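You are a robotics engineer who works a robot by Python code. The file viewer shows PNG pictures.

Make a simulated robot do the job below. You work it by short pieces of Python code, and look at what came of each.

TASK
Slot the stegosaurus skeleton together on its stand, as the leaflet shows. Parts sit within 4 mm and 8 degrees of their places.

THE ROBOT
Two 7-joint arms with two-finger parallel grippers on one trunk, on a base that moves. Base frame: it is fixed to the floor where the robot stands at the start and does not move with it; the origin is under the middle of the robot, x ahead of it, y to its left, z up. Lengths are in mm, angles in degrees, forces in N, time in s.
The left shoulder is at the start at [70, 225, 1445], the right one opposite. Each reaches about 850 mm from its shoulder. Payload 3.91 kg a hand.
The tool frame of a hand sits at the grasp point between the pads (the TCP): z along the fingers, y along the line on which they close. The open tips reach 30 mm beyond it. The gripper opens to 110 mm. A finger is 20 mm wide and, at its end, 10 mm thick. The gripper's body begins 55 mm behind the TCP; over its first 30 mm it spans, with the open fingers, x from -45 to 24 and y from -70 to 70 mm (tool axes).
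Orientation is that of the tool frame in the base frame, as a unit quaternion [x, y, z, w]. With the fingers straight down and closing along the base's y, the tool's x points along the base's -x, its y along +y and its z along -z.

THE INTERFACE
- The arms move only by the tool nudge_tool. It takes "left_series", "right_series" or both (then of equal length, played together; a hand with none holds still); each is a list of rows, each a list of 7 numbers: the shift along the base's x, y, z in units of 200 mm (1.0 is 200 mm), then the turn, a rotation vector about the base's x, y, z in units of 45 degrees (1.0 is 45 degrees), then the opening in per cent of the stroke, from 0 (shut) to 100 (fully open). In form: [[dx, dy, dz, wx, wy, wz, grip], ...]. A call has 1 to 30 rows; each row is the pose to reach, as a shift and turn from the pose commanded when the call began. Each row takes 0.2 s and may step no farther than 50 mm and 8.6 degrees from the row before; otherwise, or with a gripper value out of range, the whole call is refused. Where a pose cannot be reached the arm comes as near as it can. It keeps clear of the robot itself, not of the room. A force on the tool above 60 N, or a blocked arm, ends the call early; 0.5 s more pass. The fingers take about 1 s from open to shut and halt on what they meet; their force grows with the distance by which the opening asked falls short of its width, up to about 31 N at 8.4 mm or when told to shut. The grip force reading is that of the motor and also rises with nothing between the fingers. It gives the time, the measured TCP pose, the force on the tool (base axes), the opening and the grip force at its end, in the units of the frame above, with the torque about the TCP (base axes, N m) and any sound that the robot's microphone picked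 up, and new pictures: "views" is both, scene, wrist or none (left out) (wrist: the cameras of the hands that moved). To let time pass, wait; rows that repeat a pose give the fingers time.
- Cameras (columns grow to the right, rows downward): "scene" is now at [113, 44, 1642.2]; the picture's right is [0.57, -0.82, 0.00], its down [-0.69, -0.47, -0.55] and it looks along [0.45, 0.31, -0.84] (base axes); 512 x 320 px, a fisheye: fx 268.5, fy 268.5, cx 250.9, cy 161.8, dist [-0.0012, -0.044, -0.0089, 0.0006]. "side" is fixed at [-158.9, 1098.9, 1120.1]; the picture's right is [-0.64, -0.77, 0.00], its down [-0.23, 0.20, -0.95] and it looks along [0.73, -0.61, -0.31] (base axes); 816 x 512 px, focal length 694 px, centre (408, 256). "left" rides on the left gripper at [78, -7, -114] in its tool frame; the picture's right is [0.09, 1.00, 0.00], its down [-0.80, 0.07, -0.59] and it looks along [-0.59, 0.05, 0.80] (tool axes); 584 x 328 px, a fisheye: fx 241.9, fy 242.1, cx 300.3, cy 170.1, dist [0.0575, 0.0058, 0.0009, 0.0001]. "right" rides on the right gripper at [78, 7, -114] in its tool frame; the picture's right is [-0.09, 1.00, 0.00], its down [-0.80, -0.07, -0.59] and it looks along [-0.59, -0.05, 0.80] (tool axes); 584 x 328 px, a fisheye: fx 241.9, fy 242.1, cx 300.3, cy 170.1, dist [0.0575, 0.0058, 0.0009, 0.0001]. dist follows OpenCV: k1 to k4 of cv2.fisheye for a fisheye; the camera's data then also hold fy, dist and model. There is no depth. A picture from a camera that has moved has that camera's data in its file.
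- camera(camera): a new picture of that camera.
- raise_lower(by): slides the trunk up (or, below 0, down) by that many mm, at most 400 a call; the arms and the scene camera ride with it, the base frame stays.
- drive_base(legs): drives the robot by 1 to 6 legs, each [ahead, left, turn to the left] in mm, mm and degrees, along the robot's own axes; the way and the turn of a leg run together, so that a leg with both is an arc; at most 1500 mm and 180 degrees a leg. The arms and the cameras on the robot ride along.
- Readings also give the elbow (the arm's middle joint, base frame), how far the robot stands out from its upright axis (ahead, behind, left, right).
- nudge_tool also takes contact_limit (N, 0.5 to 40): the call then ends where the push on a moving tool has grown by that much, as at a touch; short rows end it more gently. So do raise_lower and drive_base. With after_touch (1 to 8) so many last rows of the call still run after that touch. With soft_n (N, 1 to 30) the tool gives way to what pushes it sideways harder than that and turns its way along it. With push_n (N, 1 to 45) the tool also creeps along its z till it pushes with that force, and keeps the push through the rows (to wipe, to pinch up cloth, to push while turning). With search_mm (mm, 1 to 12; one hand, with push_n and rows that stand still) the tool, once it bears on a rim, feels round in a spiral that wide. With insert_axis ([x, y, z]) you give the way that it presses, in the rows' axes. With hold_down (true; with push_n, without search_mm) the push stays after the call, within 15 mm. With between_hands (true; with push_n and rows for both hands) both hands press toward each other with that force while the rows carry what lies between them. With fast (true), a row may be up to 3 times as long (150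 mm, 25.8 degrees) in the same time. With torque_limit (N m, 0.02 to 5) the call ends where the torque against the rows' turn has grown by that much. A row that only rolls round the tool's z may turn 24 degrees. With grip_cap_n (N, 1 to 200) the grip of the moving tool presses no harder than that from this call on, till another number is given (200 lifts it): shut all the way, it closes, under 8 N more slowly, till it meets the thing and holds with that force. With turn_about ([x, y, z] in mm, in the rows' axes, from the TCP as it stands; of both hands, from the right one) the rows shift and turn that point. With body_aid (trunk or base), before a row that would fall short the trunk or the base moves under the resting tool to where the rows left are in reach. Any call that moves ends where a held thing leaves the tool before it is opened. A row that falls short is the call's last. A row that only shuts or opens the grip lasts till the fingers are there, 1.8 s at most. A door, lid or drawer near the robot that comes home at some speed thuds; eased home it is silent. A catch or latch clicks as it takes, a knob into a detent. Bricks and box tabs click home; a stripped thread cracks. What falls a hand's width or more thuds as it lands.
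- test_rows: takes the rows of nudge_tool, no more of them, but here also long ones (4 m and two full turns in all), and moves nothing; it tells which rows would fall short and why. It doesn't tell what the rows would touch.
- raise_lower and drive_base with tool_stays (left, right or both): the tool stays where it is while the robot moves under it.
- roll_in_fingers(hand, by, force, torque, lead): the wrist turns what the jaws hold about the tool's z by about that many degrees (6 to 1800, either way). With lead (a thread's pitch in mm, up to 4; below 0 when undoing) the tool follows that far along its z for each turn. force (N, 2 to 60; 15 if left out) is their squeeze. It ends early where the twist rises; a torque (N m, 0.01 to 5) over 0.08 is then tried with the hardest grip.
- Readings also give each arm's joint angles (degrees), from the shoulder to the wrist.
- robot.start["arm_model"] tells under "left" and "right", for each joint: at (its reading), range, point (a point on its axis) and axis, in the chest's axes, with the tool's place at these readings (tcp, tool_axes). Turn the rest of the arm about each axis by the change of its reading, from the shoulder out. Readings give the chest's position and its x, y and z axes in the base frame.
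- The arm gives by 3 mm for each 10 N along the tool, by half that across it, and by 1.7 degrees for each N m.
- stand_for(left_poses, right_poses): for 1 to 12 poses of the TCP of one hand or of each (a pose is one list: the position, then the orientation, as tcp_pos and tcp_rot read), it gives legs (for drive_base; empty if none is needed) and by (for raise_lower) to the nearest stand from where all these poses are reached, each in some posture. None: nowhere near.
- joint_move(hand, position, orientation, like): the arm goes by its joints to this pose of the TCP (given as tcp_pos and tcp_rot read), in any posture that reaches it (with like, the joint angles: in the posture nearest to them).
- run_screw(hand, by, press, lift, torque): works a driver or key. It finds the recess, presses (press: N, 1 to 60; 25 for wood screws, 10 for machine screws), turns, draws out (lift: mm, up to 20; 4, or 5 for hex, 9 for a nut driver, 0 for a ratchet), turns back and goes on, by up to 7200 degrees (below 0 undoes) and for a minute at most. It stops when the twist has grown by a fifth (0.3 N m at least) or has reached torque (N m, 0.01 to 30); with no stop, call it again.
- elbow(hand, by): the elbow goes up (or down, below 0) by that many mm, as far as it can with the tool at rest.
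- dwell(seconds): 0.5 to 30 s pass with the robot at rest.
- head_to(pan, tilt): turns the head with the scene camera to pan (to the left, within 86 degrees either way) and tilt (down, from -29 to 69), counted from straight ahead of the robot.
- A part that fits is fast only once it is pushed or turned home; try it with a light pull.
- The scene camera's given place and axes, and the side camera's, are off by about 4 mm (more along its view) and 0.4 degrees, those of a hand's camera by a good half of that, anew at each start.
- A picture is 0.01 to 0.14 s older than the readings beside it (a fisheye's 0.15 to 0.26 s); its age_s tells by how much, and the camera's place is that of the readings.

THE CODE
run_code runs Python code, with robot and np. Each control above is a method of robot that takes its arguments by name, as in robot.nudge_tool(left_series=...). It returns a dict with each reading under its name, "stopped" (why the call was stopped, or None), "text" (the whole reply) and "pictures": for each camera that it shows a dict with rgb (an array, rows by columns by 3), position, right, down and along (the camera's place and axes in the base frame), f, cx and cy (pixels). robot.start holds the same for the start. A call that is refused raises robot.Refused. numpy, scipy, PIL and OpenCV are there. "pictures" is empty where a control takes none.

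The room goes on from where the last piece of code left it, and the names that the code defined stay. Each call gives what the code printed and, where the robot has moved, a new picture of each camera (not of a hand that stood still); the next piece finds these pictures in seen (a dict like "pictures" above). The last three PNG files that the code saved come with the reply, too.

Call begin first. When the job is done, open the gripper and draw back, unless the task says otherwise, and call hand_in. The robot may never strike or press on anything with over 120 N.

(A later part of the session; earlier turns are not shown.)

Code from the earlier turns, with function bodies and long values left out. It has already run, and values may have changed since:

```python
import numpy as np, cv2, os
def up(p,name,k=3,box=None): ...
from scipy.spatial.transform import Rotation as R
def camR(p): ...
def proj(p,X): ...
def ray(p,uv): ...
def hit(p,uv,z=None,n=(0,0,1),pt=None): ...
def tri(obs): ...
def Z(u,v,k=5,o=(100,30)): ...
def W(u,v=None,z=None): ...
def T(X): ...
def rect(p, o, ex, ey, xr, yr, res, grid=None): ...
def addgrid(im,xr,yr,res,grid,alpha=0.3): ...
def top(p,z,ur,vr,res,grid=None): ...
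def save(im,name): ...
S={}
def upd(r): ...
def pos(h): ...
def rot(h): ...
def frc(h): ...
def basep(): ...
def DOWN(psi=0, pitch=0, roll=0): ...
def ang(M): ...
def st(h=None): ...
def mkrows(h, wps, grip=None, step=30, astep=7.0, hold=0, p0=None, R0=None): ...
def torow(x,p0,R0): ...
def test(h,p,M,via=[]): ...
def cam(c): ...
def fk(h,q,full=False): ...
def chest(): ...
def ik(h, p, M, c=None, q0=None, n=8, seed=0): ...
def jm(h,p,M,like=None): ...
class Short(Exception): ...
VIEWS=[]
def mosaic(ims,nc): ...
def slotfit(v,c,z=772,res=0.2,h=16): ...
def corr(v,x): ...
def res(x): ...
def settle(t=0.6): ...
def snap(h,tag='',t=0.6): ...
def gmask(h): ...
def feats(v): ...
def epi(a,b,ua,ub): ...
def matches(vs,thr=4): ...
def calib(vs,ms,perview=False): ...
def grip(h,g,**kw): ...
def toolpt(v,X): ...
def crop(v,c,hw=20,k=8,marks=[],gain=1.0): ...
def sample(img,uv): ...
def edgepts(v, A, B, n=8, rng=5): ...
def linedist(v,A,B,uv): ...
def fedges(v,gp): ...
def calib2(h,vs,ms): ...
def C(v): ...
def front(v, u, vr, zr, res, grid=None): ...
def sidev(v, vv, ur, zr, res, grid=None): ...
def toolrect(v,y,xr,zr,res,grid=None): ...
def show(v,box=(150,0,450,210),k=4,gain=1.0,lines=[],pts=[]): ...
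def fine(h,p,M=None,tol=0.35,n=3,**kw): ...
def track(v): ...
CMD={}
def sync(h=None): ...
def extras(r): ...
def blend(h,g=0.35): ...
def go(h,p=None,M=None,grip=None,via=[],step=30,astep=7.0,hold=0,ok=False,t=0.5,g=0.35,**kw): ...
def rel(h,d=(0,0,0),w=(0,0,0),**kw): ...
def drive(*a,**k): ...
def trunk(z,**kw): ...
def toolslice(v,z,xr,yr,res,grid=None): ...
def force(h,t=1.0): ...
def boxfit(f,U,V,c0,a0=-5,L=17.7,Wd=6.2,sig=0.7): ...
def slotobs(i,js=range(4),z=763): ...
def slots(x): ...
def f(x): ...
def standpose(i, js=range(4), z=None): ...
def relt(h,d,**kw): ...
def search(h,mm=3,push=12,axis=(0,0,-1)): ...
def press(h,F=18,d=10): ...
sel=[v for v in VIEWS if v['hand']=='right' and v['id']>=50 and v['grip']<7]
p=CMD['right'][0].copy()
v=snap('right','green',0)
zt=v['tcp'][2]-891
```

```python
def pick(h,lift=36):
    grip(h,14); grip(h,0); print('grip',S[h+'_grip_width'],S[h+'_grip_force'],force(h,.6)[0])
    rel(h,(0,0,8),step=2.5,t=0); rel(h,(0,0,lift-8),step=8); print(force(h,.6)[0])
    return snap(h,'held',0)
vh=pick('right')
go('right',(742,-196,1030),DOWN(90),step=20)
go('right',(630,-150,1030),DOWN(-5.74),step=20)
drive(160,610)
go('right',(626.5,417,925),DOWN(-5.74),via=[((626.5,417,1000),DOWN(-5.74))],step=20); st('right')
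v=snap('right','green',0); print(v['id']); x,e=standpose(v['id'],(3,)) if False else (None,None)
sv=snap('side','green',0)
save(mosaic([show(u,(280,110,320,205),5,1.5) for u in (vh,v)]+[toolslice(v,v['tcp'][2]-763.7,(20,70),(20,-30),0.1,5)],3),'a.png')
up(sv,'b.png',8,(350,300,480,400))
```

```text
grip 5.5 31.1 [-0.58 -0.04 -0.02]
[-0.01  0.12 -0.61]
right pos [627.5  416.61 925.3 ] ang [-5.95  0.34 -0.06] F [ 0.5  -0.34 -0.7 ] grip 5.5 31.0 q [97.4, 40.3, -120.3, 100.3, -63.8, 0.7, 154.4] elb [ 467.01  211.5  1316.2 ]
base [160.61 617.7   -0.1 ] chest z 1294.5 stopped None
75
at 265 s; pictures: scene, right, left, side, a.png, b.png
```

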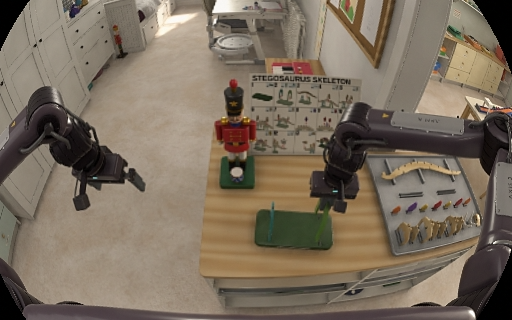

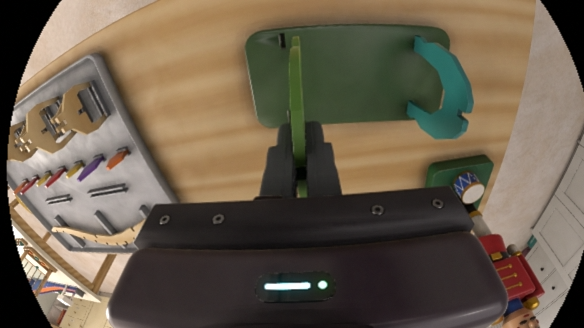

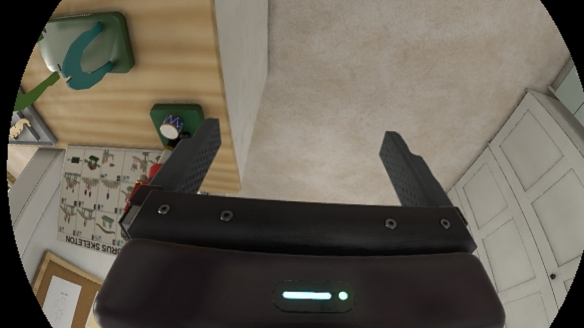

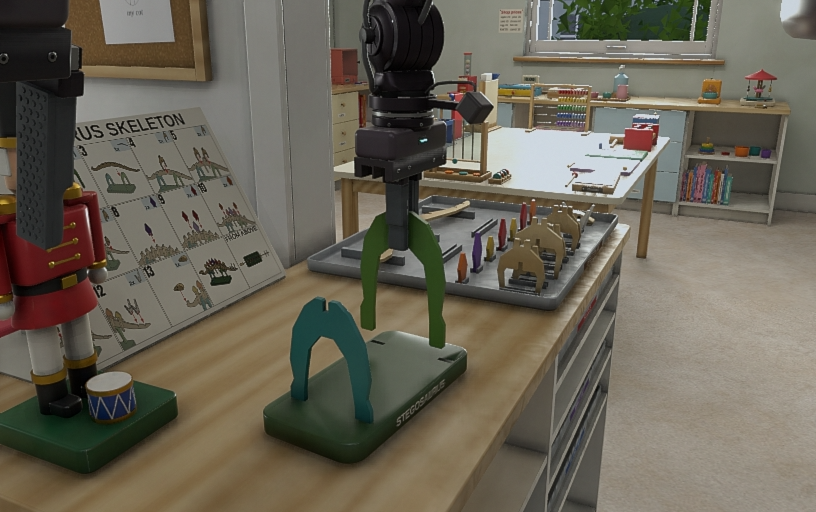

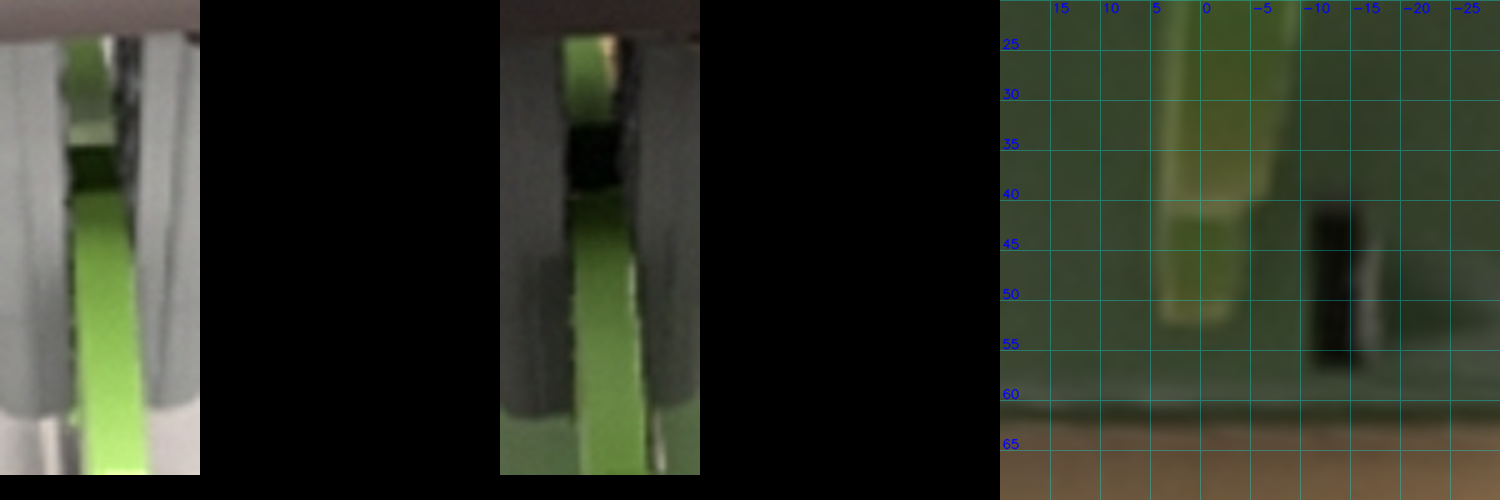

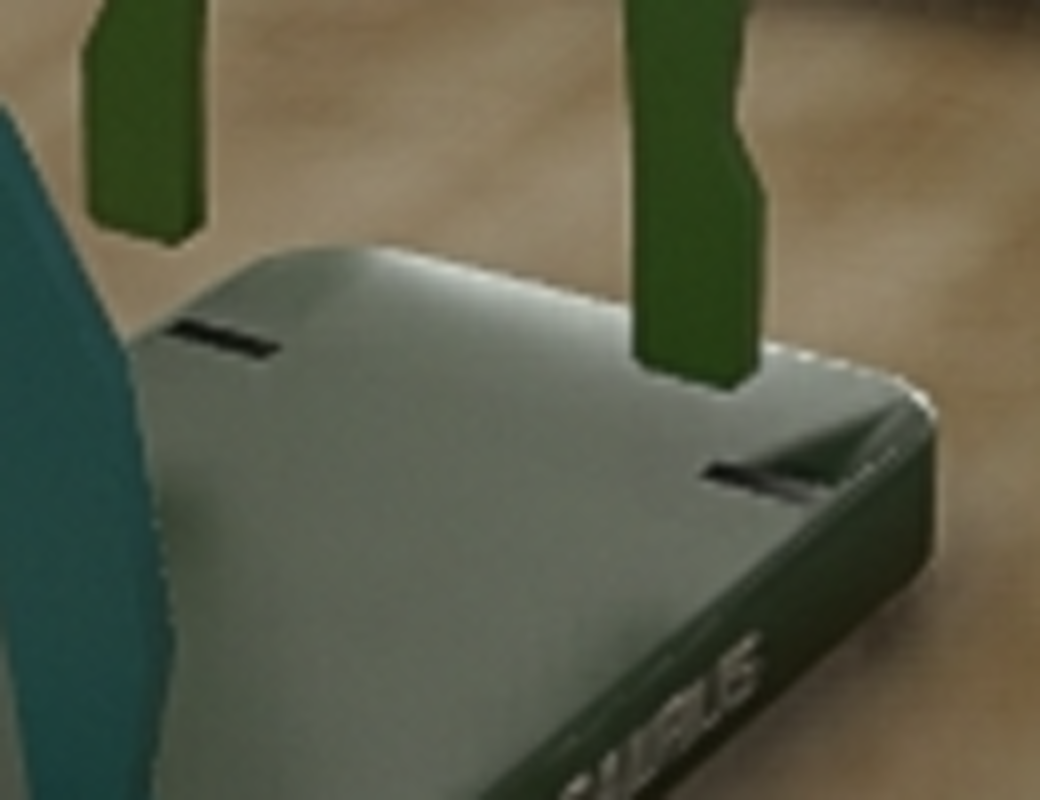

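```python
relt('right',(1.5,-15.3,0)); rel('right',(0,0,-19),contact_limit=3,step=6)
v=snap('right','green',0); print(v['id'],v['tcp'],ang(v['R']))
sv=snap('side','green',0)
save(toolslice(v,v['tcp'][2]-763.7,(30,70),(20,-20),0.08,5),'a.png')
up(sv,'b.png',8,(350,310,480,380))
```

```text
77 [623.67 402.3  906.3 ] [-5.95  0.34 -0.06]
at 268 s; pictures: scene, right, side, a.png, b.png
```

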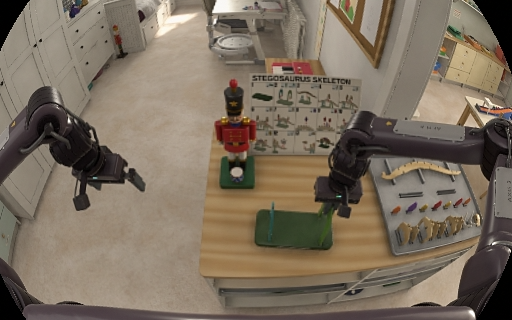

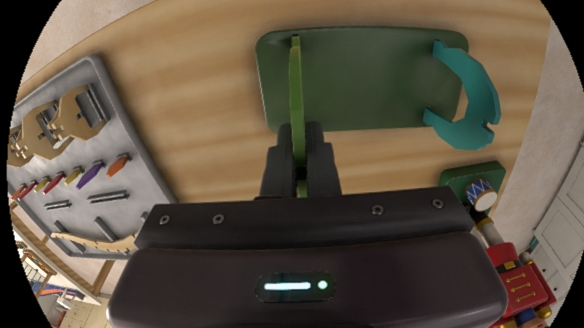

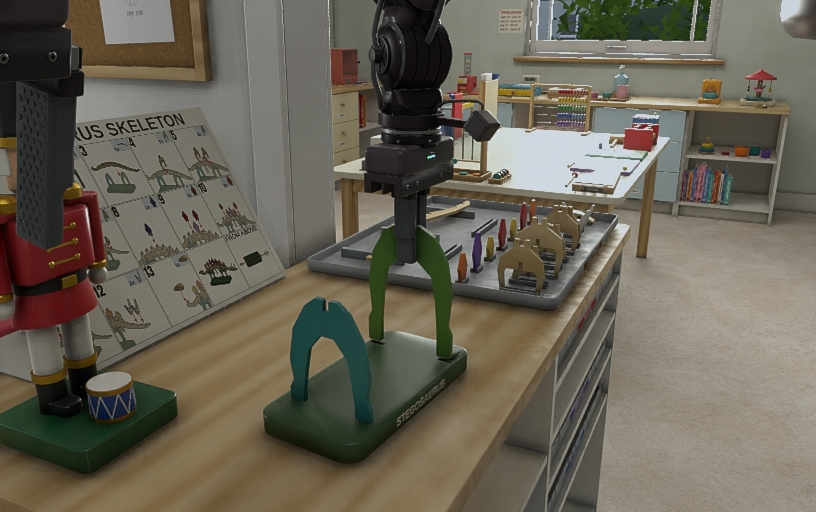

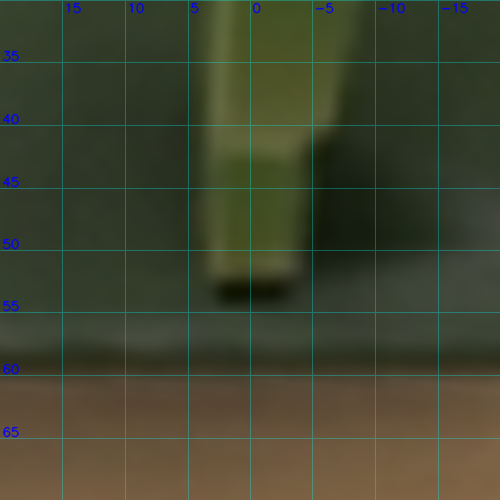

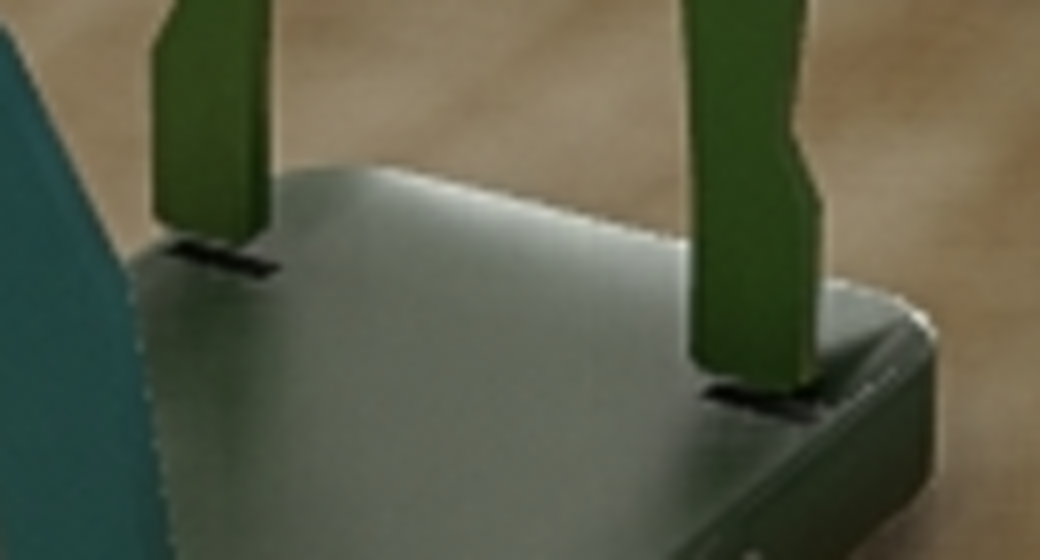

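```python
relt('right',(1.0,-0.2,0),g=0)
r=rel('right',(0,0,-24),step=1.5,contact_limit=4,ok=True,g=0); print(pos('right'))
if pos('right')[2]>888: search('right',3,12)
press('right',18); print(force('right'))
sv=snap('side','green',0); up(sv,'b.png',8,(350,310,480,380))
```

```text
> ["stopped in row 5 (right hand): the force on the tool changed by as much as was asked; the commanded pose now lies on the row's line, as far along as the tool got"]
[623.7  402.61 901.4 ]
['the right tool went since the first touch: [1.5, -1.9, -16.0]', 'stopped in row 2 (right hand): it sank and bears again, or is held from two sides; the commanded pose is now the measured one'] stopped in row 2 (right hand): it sank and bears again, or is held from two sides; the commanded pose is now the measured one
(array([ 0.04,  0.33, -0.59]), array([0.06, 0.01, 0.03])) [624.13 399.22 884.8 ] [-6.06  0.43 -0.19]
  > ["stopped in row 9 (right hand): the force on the tool changed by as much as was asked; the commanded pose now lies on the row's line, as far along as the tool got"]
press: dz 0.4 F at end [-1.03  0.15  1.2 ] z 885.2 stopped True
(array([-0.13,  0.08,  1.03]), array([ 0.01, -0.  ,  0.  ]))
at 284 s; pictures: scene, right, side, b.png
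```

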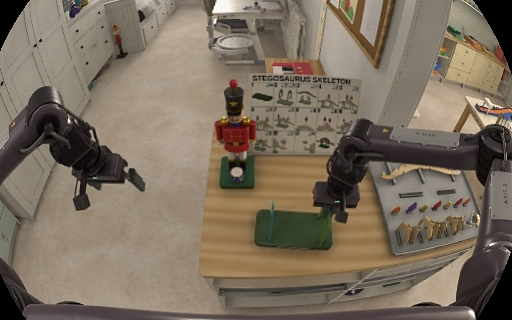

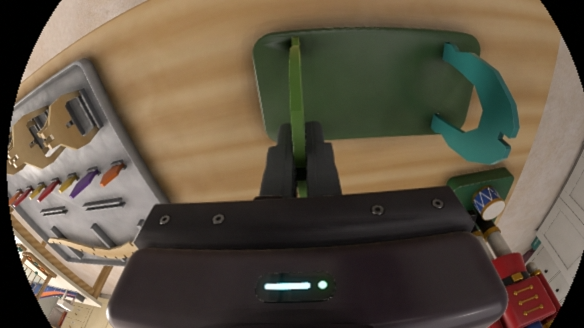

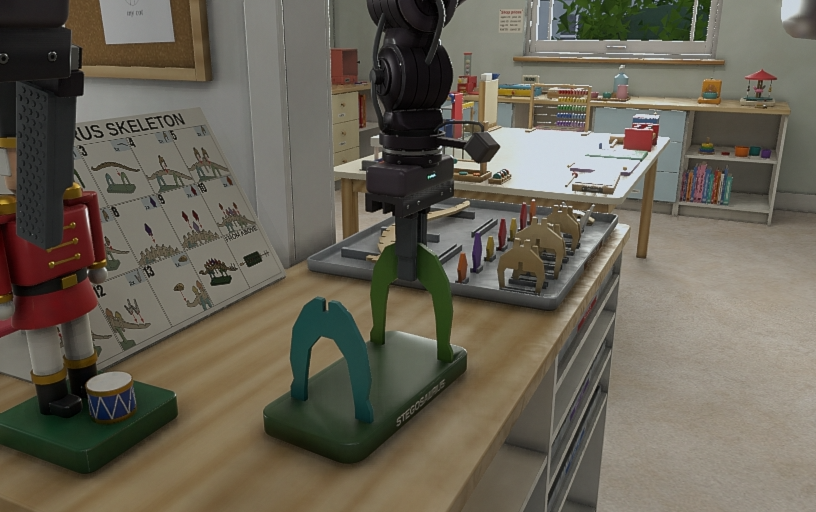

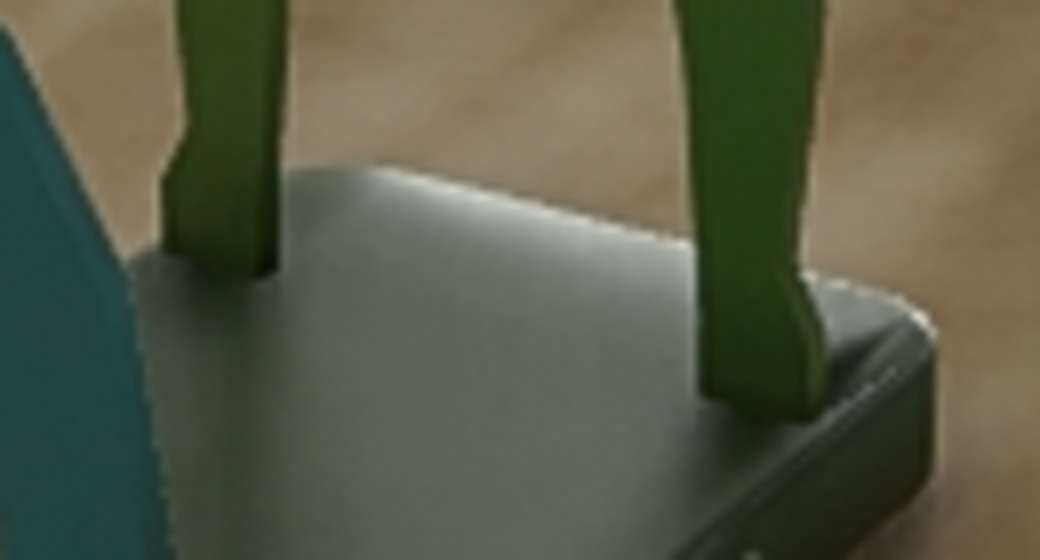

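```python
grip('right',25); rel('right',(0,0,65),step=15); grip('right',100)
LEGV=[]
for p in[(625,401,950),(640,553,945),(632,476,945)]:
    go('right',p,DOWN(-5.74)); LEGV.append(snap('right','legs',0)['id'])
svl=snap('side','legs',0)
print(LEGV)
save(mosaic([top(C(LEGV[1]),878,(620,660),(530,575),0.1,5),top(C(LEGV[0]),894,(605,645),(378,423),0.1,5),top(C(LEGV[2]),878,(620,660),(530,575),0.1,5),top(C(LEGV[2]),894,(605,645),(378,423),0.1,5)],2),'a.png')
go('right',(640,400,1030),DOWN(0))
drive(185,150)
print(test('right',(830,-75,860),DOWN(0,0),via=[((830,-75,1000),DOWN(0))]))
```

```text
[80, 81, 82]
every row is in reach
at 301 s; pictures: scene, right, left, side, a.png
```

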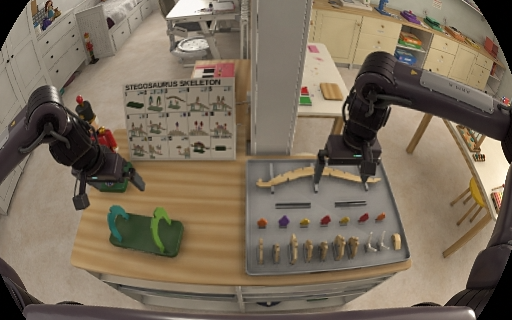

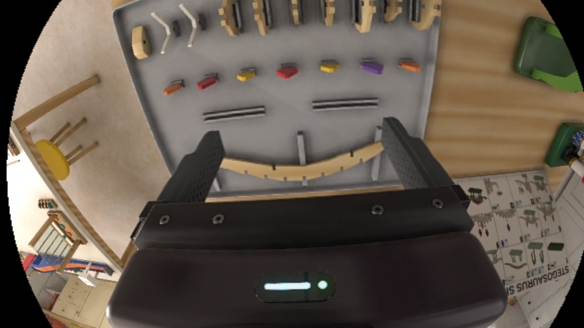

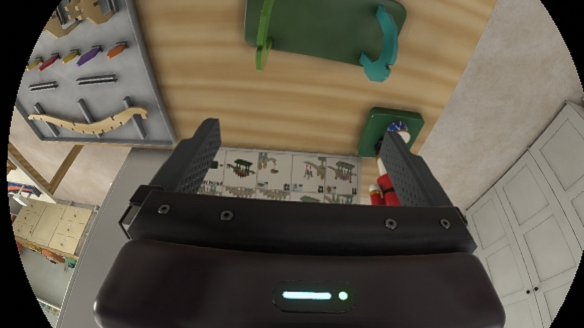

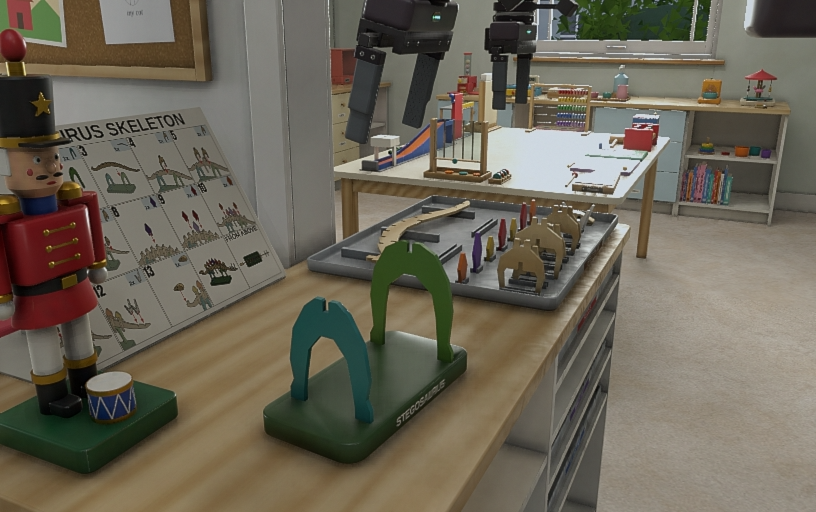

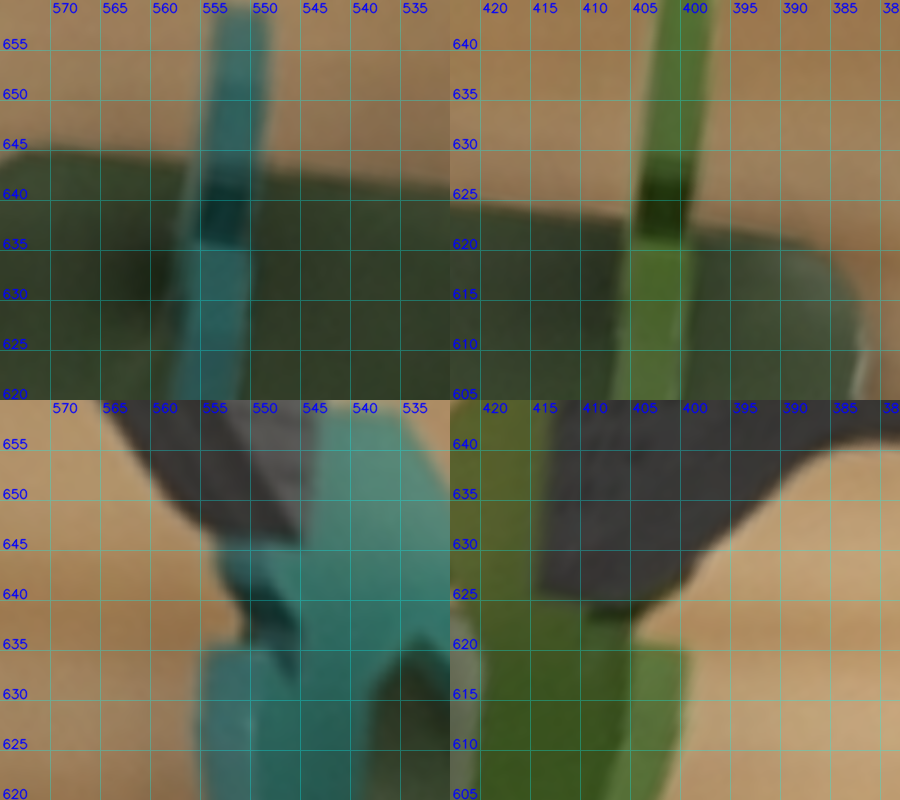

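```python
trunk(1240,tool_stays='both')
SPV=[]
for p,a in[((850,-80,900),(0,0)),((860,-210,820),(0,5)),((875,-80,820),(0,5)),((850,40,820),(10,10))]:
    t=test('right',p,DOWN(*a))
    if 'every row' not in t: print(p,t); continue
    go('right',p,DOWN(*a)); SPV.append(snap('right','spine',0)['id']); print(S['right_joint angles'])
print(SPV)
save(np.vstack([top(C(i),762,(810,930),(-320,150),0.3,20) for i in SPV]),'a.png')
```

```text
[90.0, 5.0, -135.4, 25.8, -65.6, 39.8, 119.8]
(860, -210, 820) right hand would fall short: row 2 (row 2: joint 3 at its end (1 is at the shoulder); short by 11.0 mm and 0.0 degrees; another posture of the arm reaches the last pose; with body_aid the robot looks for a place from which the rows are in reach)
(875, -80, 820) right hand would fall short: row 2 (row 2: joint 3 at its end (1 is at the shoulder); short by 19.0 mm and 1.0 degrees; another posture of the arm reaches the last pose; with body_aid the robot looks for a place from which the rows are in reach)
[84.5, 1.4, -127.8, 37.3, -51.5, 19.4, 127.9]
[84, 85]
at 308 s; pictures: scene, right, side, a.png
```

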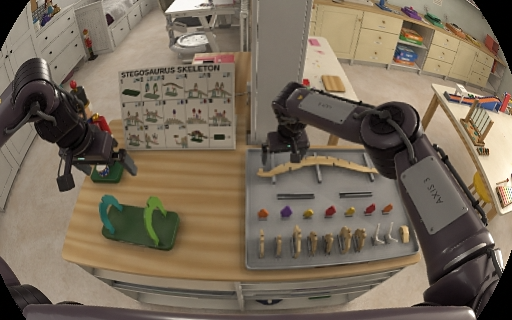

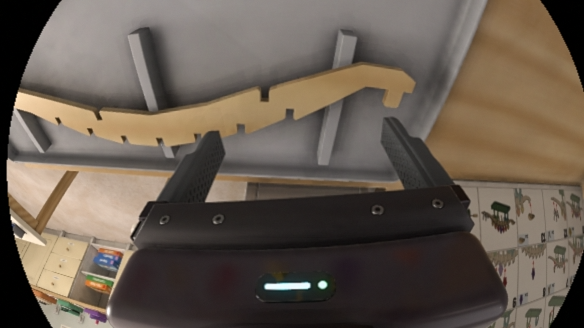

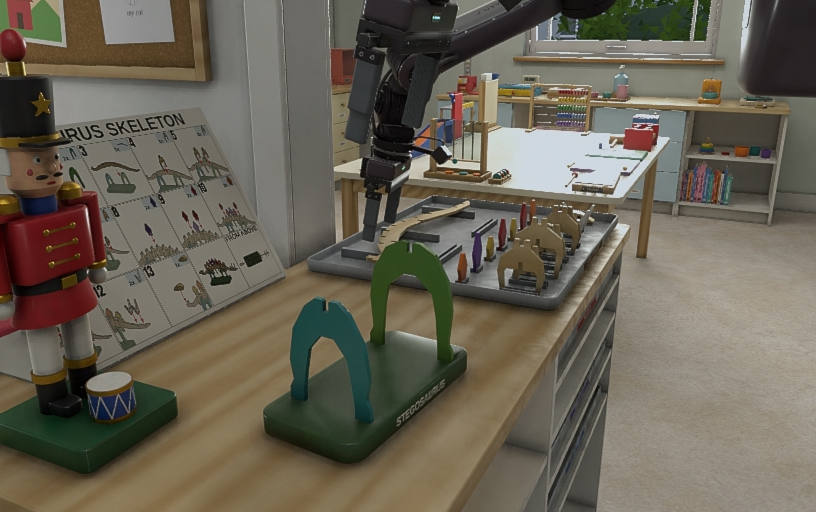

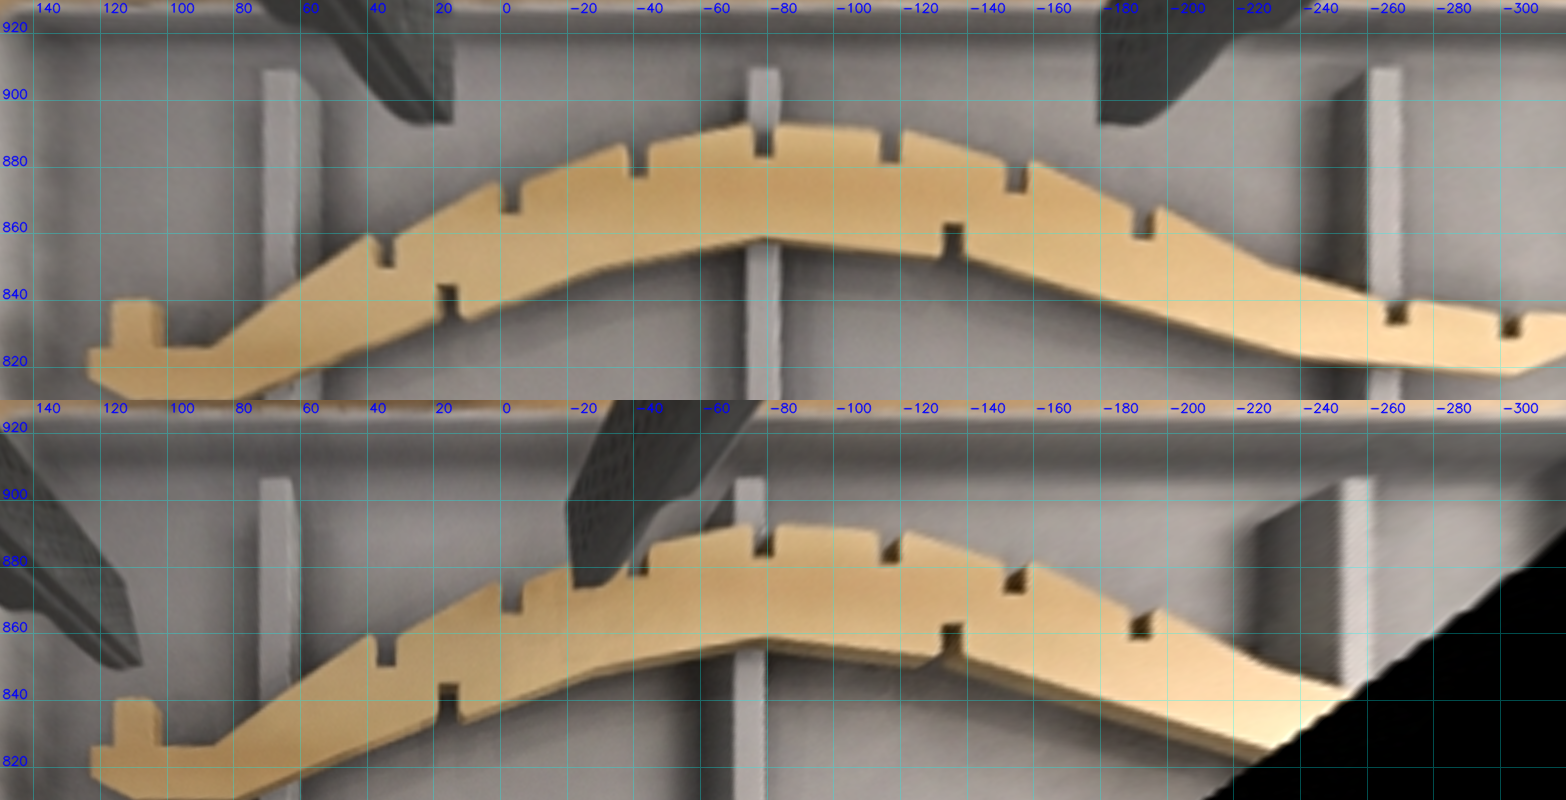

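```python
go('right',(800,-40,930),DOWN(0,10))
RUP=R.from_euler('y',-90,degrees=True).as_matrix()
Mg=DOWN(90); Mp=R.from_euler('z',-5.74,degrees=True).as_matrix()@RUP@Mg; print(Mp)
for c in[(150,100,1200,30),(150,100,1280,30),(150,30,1250,30)]:
    print('grasp',c)
    for x in ik('right',(874,-98,779),Mg,c,n=8): print('   ',x[0].round(),x[1].round(),x[2].round())
for c in[(50,640,1300,0),(0,640,1200,0),(-50,600,1200,0),(50,560,1300,0),(100,640,1400,0)]:
    print('place',c)
    for x in ik('right',(607,441,894),Mp,c,n=8): print('   ',x[0].round(),x[1].round(),x[2].round())
```

```text
[[-0.1  -0.    0.99]
 [-0.99  0.   -0.1 ]
 [-0.   -1.   -0.  ]]
grasp (150, 100, 1200, 30)
    25.0 [ 34.  25.  31.  49. -45. -90. -54.] [532. -97. 988.]
    17.0 [  76.   48. -104.   36.  -67.   14.   22.] [ 607. -141. 1143.]
    16.0 [ 86.  19. 131.  43.  58.  25. 139.] [ 618.  -25. 1166.]
grasp (150, 100, 1280, 30)
    31.0 [ 35.  27.  21.  33. -31. -74. -63.] [ 539. -105. 1076.]
    23.0 [ 40.  32.  11.  25. -44. -67. -49.] [ 556. -115. 1099.]
    18.0 [  69.   35. -129.   22.  -47.   36.   37.] [ 602.  -87. 1175.]
    0.0 [ 68.  29. 147.  17.  52.  33. 142.] [ 600.  -82. 1168.]
grasp (150, 30, 1250, 30)
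    36.0 [ 38.  24.  16.  38. -43. -78. -45.] [ 543. -153. 1048.]
    29.0 [ 42.  28.   7.  31. -53. -71. -33.] [ 559. -162. 1068.]
    24.0 [  73.   33. -118.   26.  -58.   25.   34.] [ 610. -139. 1165.]
    9.0 [ 78.  17. 138.  31.  53.  29. 147.] [ 609.  -87. 1175.]
place (50, 640, 1300, 0)
    41.0 [ -2.  19. -37.  83.  43.   5. -67.] [ 122.  328. 1011.]
    30.0 [  6.  26. -52.  81.  54.  -3. -57.] [ 158.  295. 1026.]
place (0, 640, 1200, 0)
    43.0 [  6.  24. -37.  95.  41. -11. -70.] [111. 303. 923.]
    25.0 [ 27.  38. -71.  92.  59. -26. -52.] [186. 242. 983.]
place (-50, 600, 1200, 0)
    41.0 [ 18.  18. -45.  82.  43. -13. -67.] [120. 291. 929.]
    24.0 [ 44.  31. -89.  78.  60. -35. -41.] [ 204.  236. 1009.]
place (50, 560, 1300, 0)
    32.0 [  2.   9. -43.  78.  49.   5. -72.] [ 140.  297. 1002.]
place (100, 640, 1400, 0)
    33.0 [ -4.  10. -34.  63.  45.  23. -61.] [ 161.  370. 1102.]
at 310 s; pictures: scene, right, side
```

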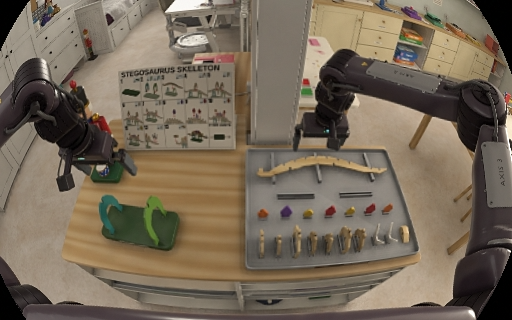

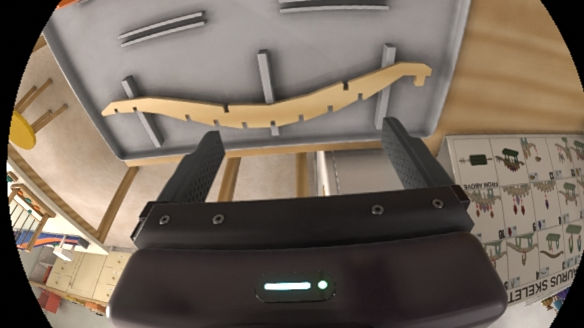

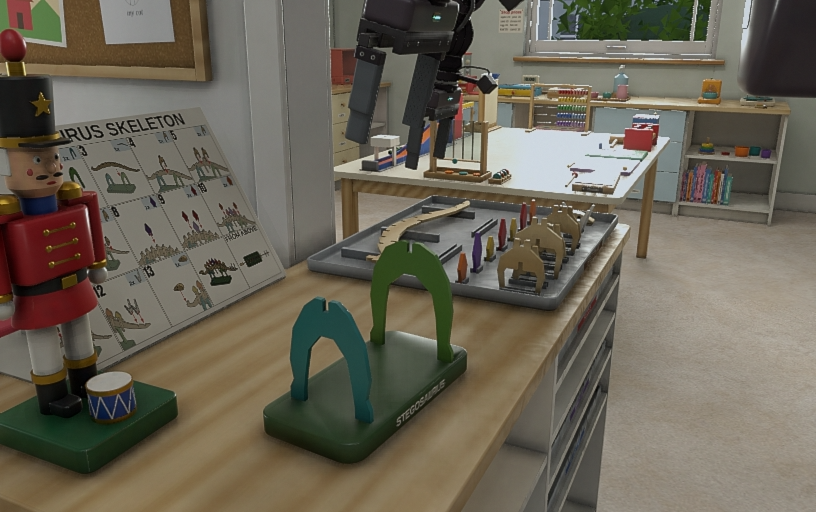

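```python
go('right',(700,-75,1000),DOWN(0,10))
trunk(1380)
drive(150,60,30); st()
sol=ik('right',(790,-98,1020),DOWN(90),n=8); print(sol)
```

```text
left pos [ 381.95  537.03 1194.  ] ang [29.89 14.6  -0.29] F [-0.61 -0.6  -0.4 ] grip 110.0 0.0 q [121.1, 72.2, -109.2, 123.6, -84.1, 2.1, 140.9] elb [  42.86  580.17 1426.7 ]
right pos [ 710.19  121.12 1142.1 ] ang [30.29 10.11  0.04] F [-0.35 -0.28  0.  ] grip 110.0 0.1 q [114.7, 46.1, -117.6, 104.0, -70.9, 5.7, 145.8] elb [ 598.85 -178.14 1461.9 ]
base [146.84  62.23  29.4 ] chest z 1376.9 stopped None
[(np.float64(18.818165299000498), array([104.34,  -1.71, 128.18,  85.22,  53.22,  17.17, 125.32]), array([ 583.19,   35.24, 1438.72])), (np.float64(12.71426783630929), array([  92.44,   65.96, -111.27,   80.87,  -71.29,    3.84,   45.  ]), array([ 577.11, -266.91, 1374.71])), (np.float64(8.496450530653632), array([-57.5 , 130.16,  15.96,  87.2 , -42.64,  22.21,  63.06]), array([ 590.  , -213.  , 1465.95])), (np.float64(4.348492923062935), array([  17.59,   10.16,   26.44,   90.53,    2.45, -110.65,  -90.83]), array([ 446.2 , -105.22, 1101.8 ]))]
at 318 s; pictures: scene, right, left, side
```

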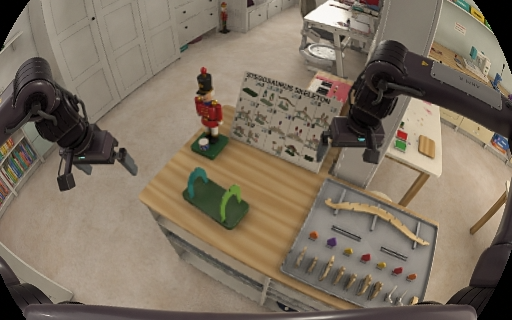

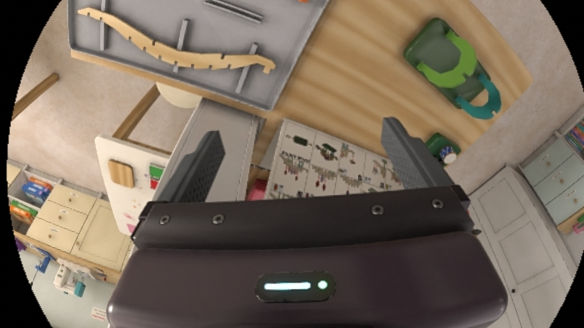

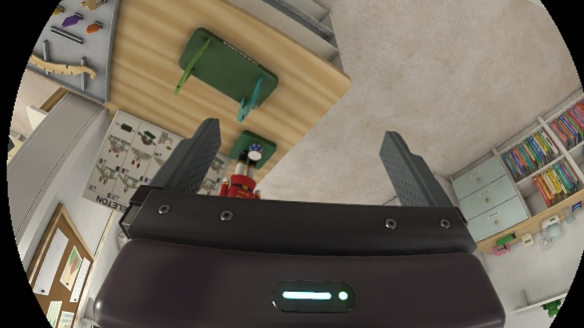

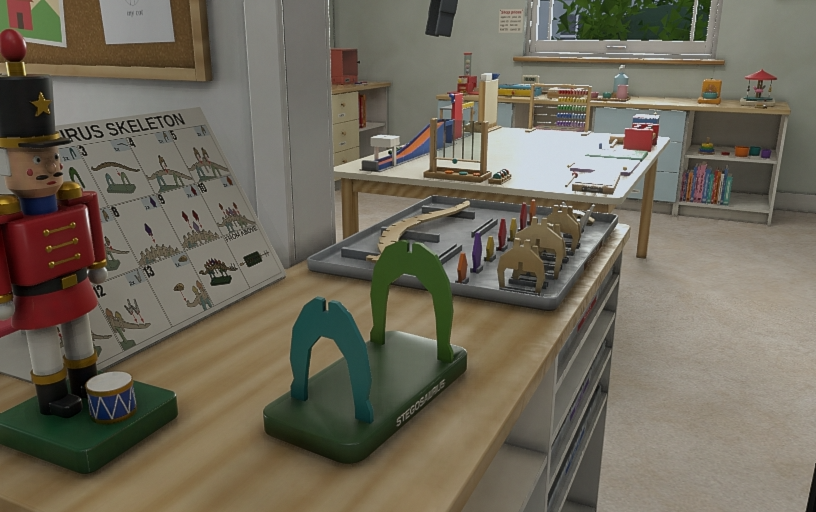

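```python
def RV(a): return R.from_euler('y',-a,degrees=True).as_matrix()
go('right',(660,-60,1120),DOWN(30,10))
pt,Mt=(720,-120,1100),RV(45)@DOWN(90)
sol=ik('right',pt,Mt,q0=[17,10,0,90,0,-65,-80],n=1); print(sol)
q1=sol[0][1]; q0=np.array(S['right_joint angles']); cp,Cm=chest()
for a in np.linspace(0,1,8):
    P,M,pts=fk('right',q0+(q1-q0)*a,True); print((cp+Cm@P).round(),(cp+Cm@pts[3]).round(),(cp+Cm@pts[5]).round())
```

```text
[(np.float64(12.192338982920063), array([-18.95,  15.84,  37.98, 131.81, -57.91, -66.86, -19.87]), array([ 301.02, -226.32, 1101.43]))]
[ 659.  -64. 1121.] [ 501. -349. 1385.] [ 630.  -82. 1308.]
[ 682.   11. 1145.] [ 541. -313. 1389.] [ 620.  -20. 1322.]
[ 668.  110. 1166.] [ 574. -272. 1358.] [ 593.   41. 1327.]
[ 640.  191. 1199.] [ 583. -236. 1298.] [ 566.   80. 1334.]
[ 640.  224. 1238.] [ 559. -213. 1224.] [ 558.   87. 1341.]
[ 685.  187. 1246.] [ 500. -206. 1155.] [ 576.   56. 1331.]
[ 736.   70. 1192.] [ 410. -213. 1109.] [ 597.  -14. 1291.]
[ 720. -120. 1100.] [ 301. -226. 1101.] [ 586. -120. 1234.]
at 321 s; pictures: scene, right, side
```

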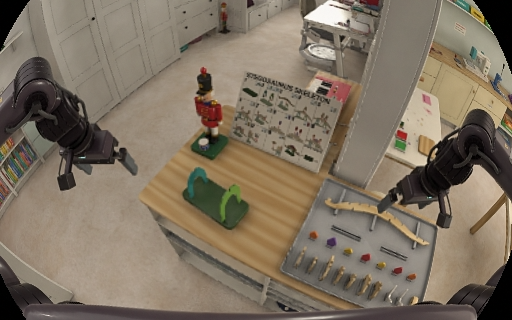

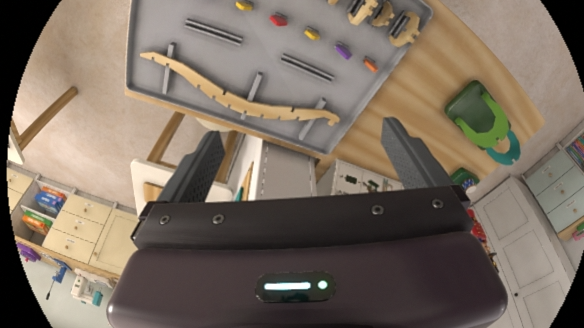

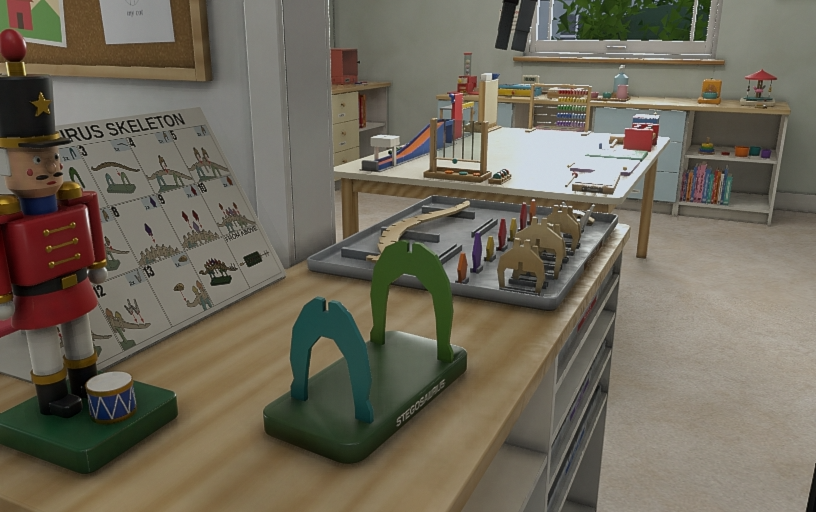

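```python
r=jm('right',pt,Mt,like=q1); settle(); sync(); st('right')
print(test('right',(870,-98,950),DOWN(90),via=[((800,-110,1020),RV(25)@DOWN(90))]))
```

```text
right pos [ 720.71 -119.72 1100.5 ] ang [ 89.89   0.15 -45.03] F [ 0.47  0.55 -0.1 ] grip 110.0 0.0 q [-19.6, 16.0, 39.0, 132.0, -59.0, -65.7, -18.8] elb [ 298.53 -227.79 1104.9 ]
base [146.84  62.23  29.4 ] chest z 1376.8 stopped None
every row is in reach
at 328 s; pictures: scene, right, side
```

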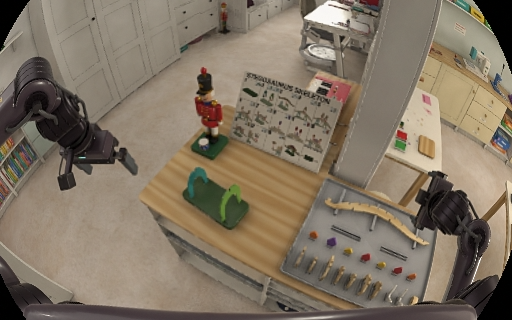

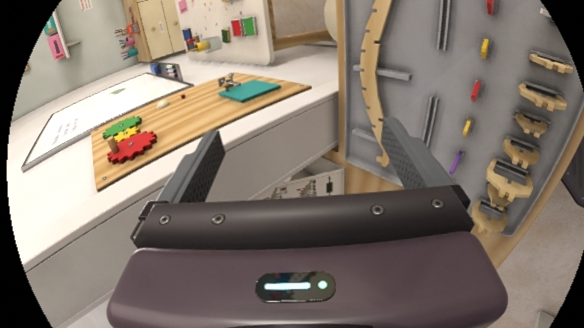

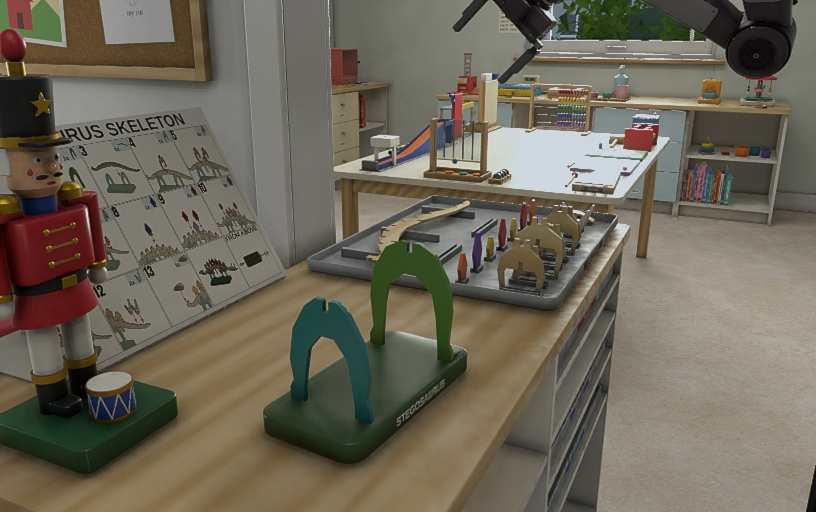

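```python
go('right',(872,-98,950),DOWN(90),via=[((800,-110,1020),RV(25)@DOWN(90))],grip=55)
trunk(1270); st('right')
go('right',(874,-98,815),DOWN(90),contact_limit=4)
v=snap('right','spine',0); print(v['id'],v['tcp'],ang(v['R']),S['right_joint angles'])
save(top(C(v),762,(835,915),(-180,-50),0.1,10),'a.png')
```

```text
right pos [871.02 -99.47 841.2 ] ang [90.11 -0.06  0.1 ] F [ 0.1  -0.27  0.4 ] grip 60.7 0.0 q [35.8, 23.6, 26.8, 47.2, -55.0, -88.2, -40.6] elb [ 533.78 -128.4  1058.7 ]
base [146.84  62.23  29.4 ] chest z 1268.3 stopped None
86 [874.74 -96.67 811.7 ] [90.11 -0.06  0.1 ] [36.2, 25.6, 20.6, 41.5, -49.3, -81.0, -43.4]
at 335 s; pictures: scene, right, left, side, a.png
```

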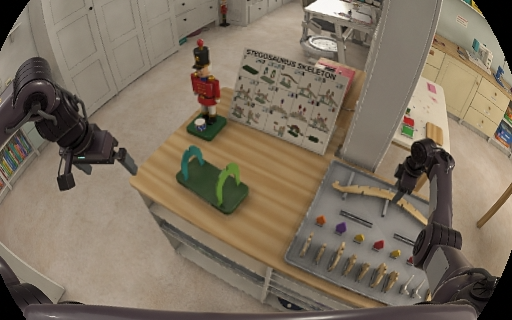

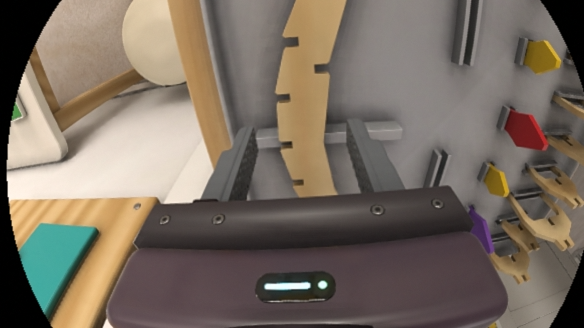

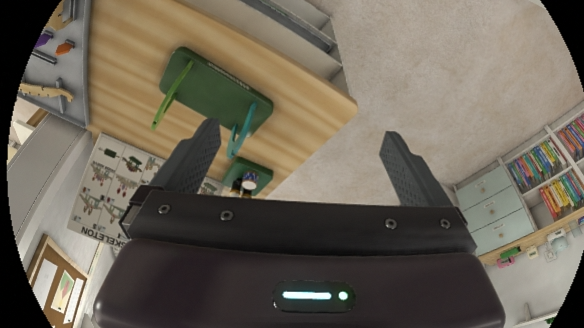

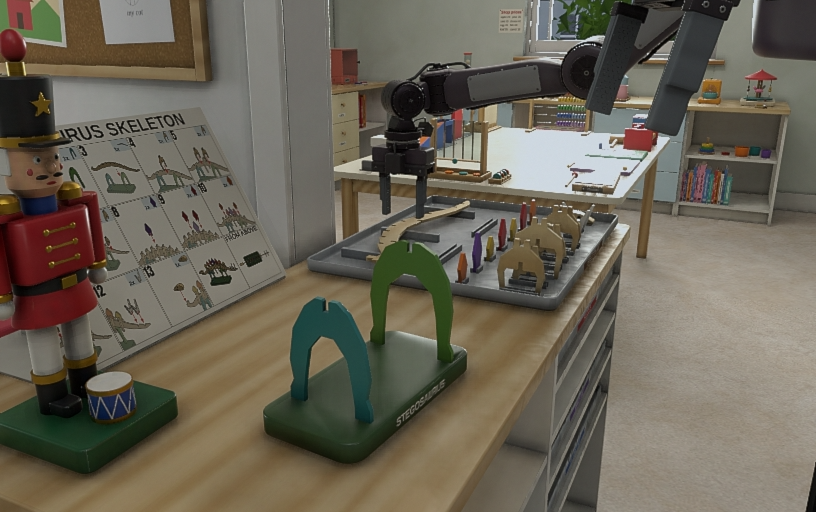

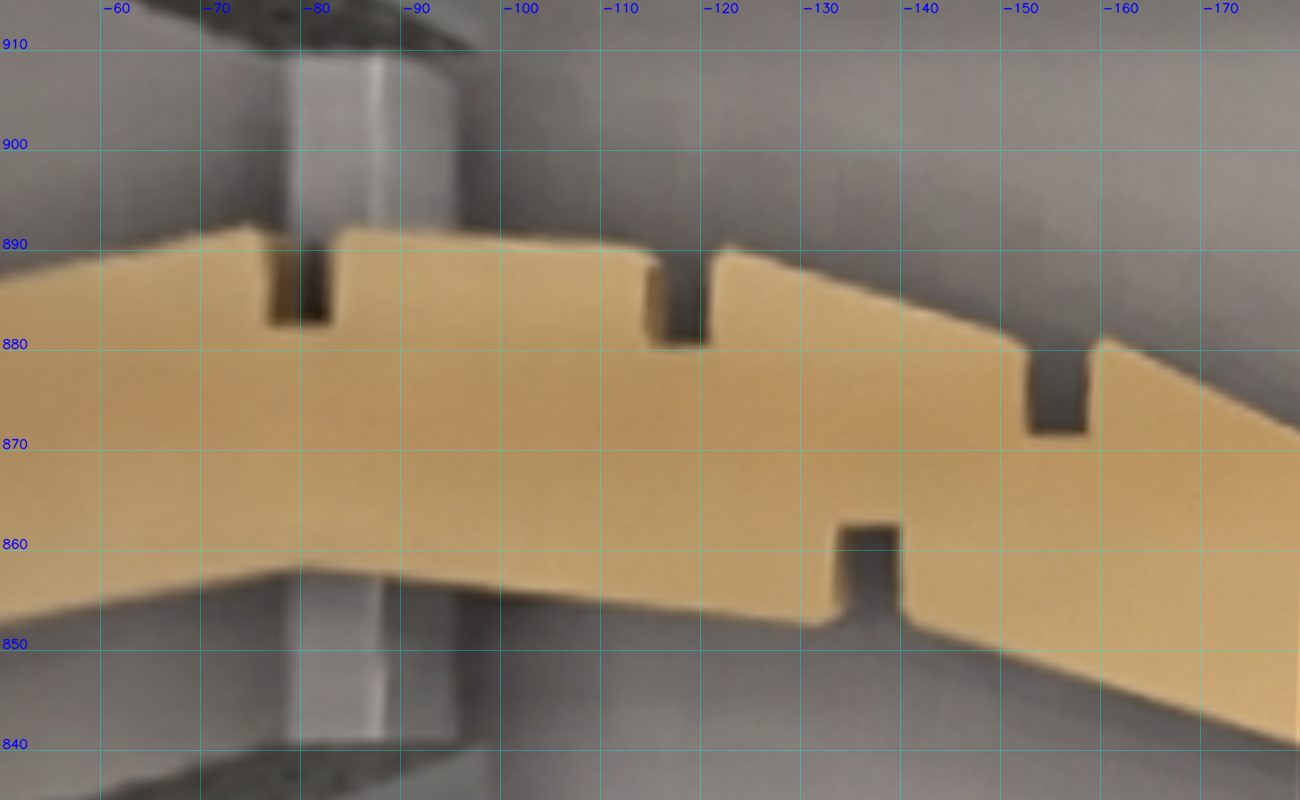

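```python
d=np.array([873.6,-101,0])-v['tcp']; d[2]=0
rel('right',d,(0,0,-5.0),grip=45)
p=CMD['right'][0].copy(); p[2]=778
r=go('right',p,DOWN(85),contact_limit=3,step=5,ok=True)
v=snap('right','spine',0); print(v['id'],v['tcp'],ang(v['R']),force('right'))
save(toolslice(v,v['tcp'][2]-762,(-20,80),(50,-40),0.1,10),'a.png')
```

```text
87 [ 872.61 -101.3   777.8 ] [85.   -0.07  0.09] (array([0.13, 0.11, 0.09]), array([-0.02,  0.01, -0.03]))
at 340 s; pictures: scene, right, side, a.png
```

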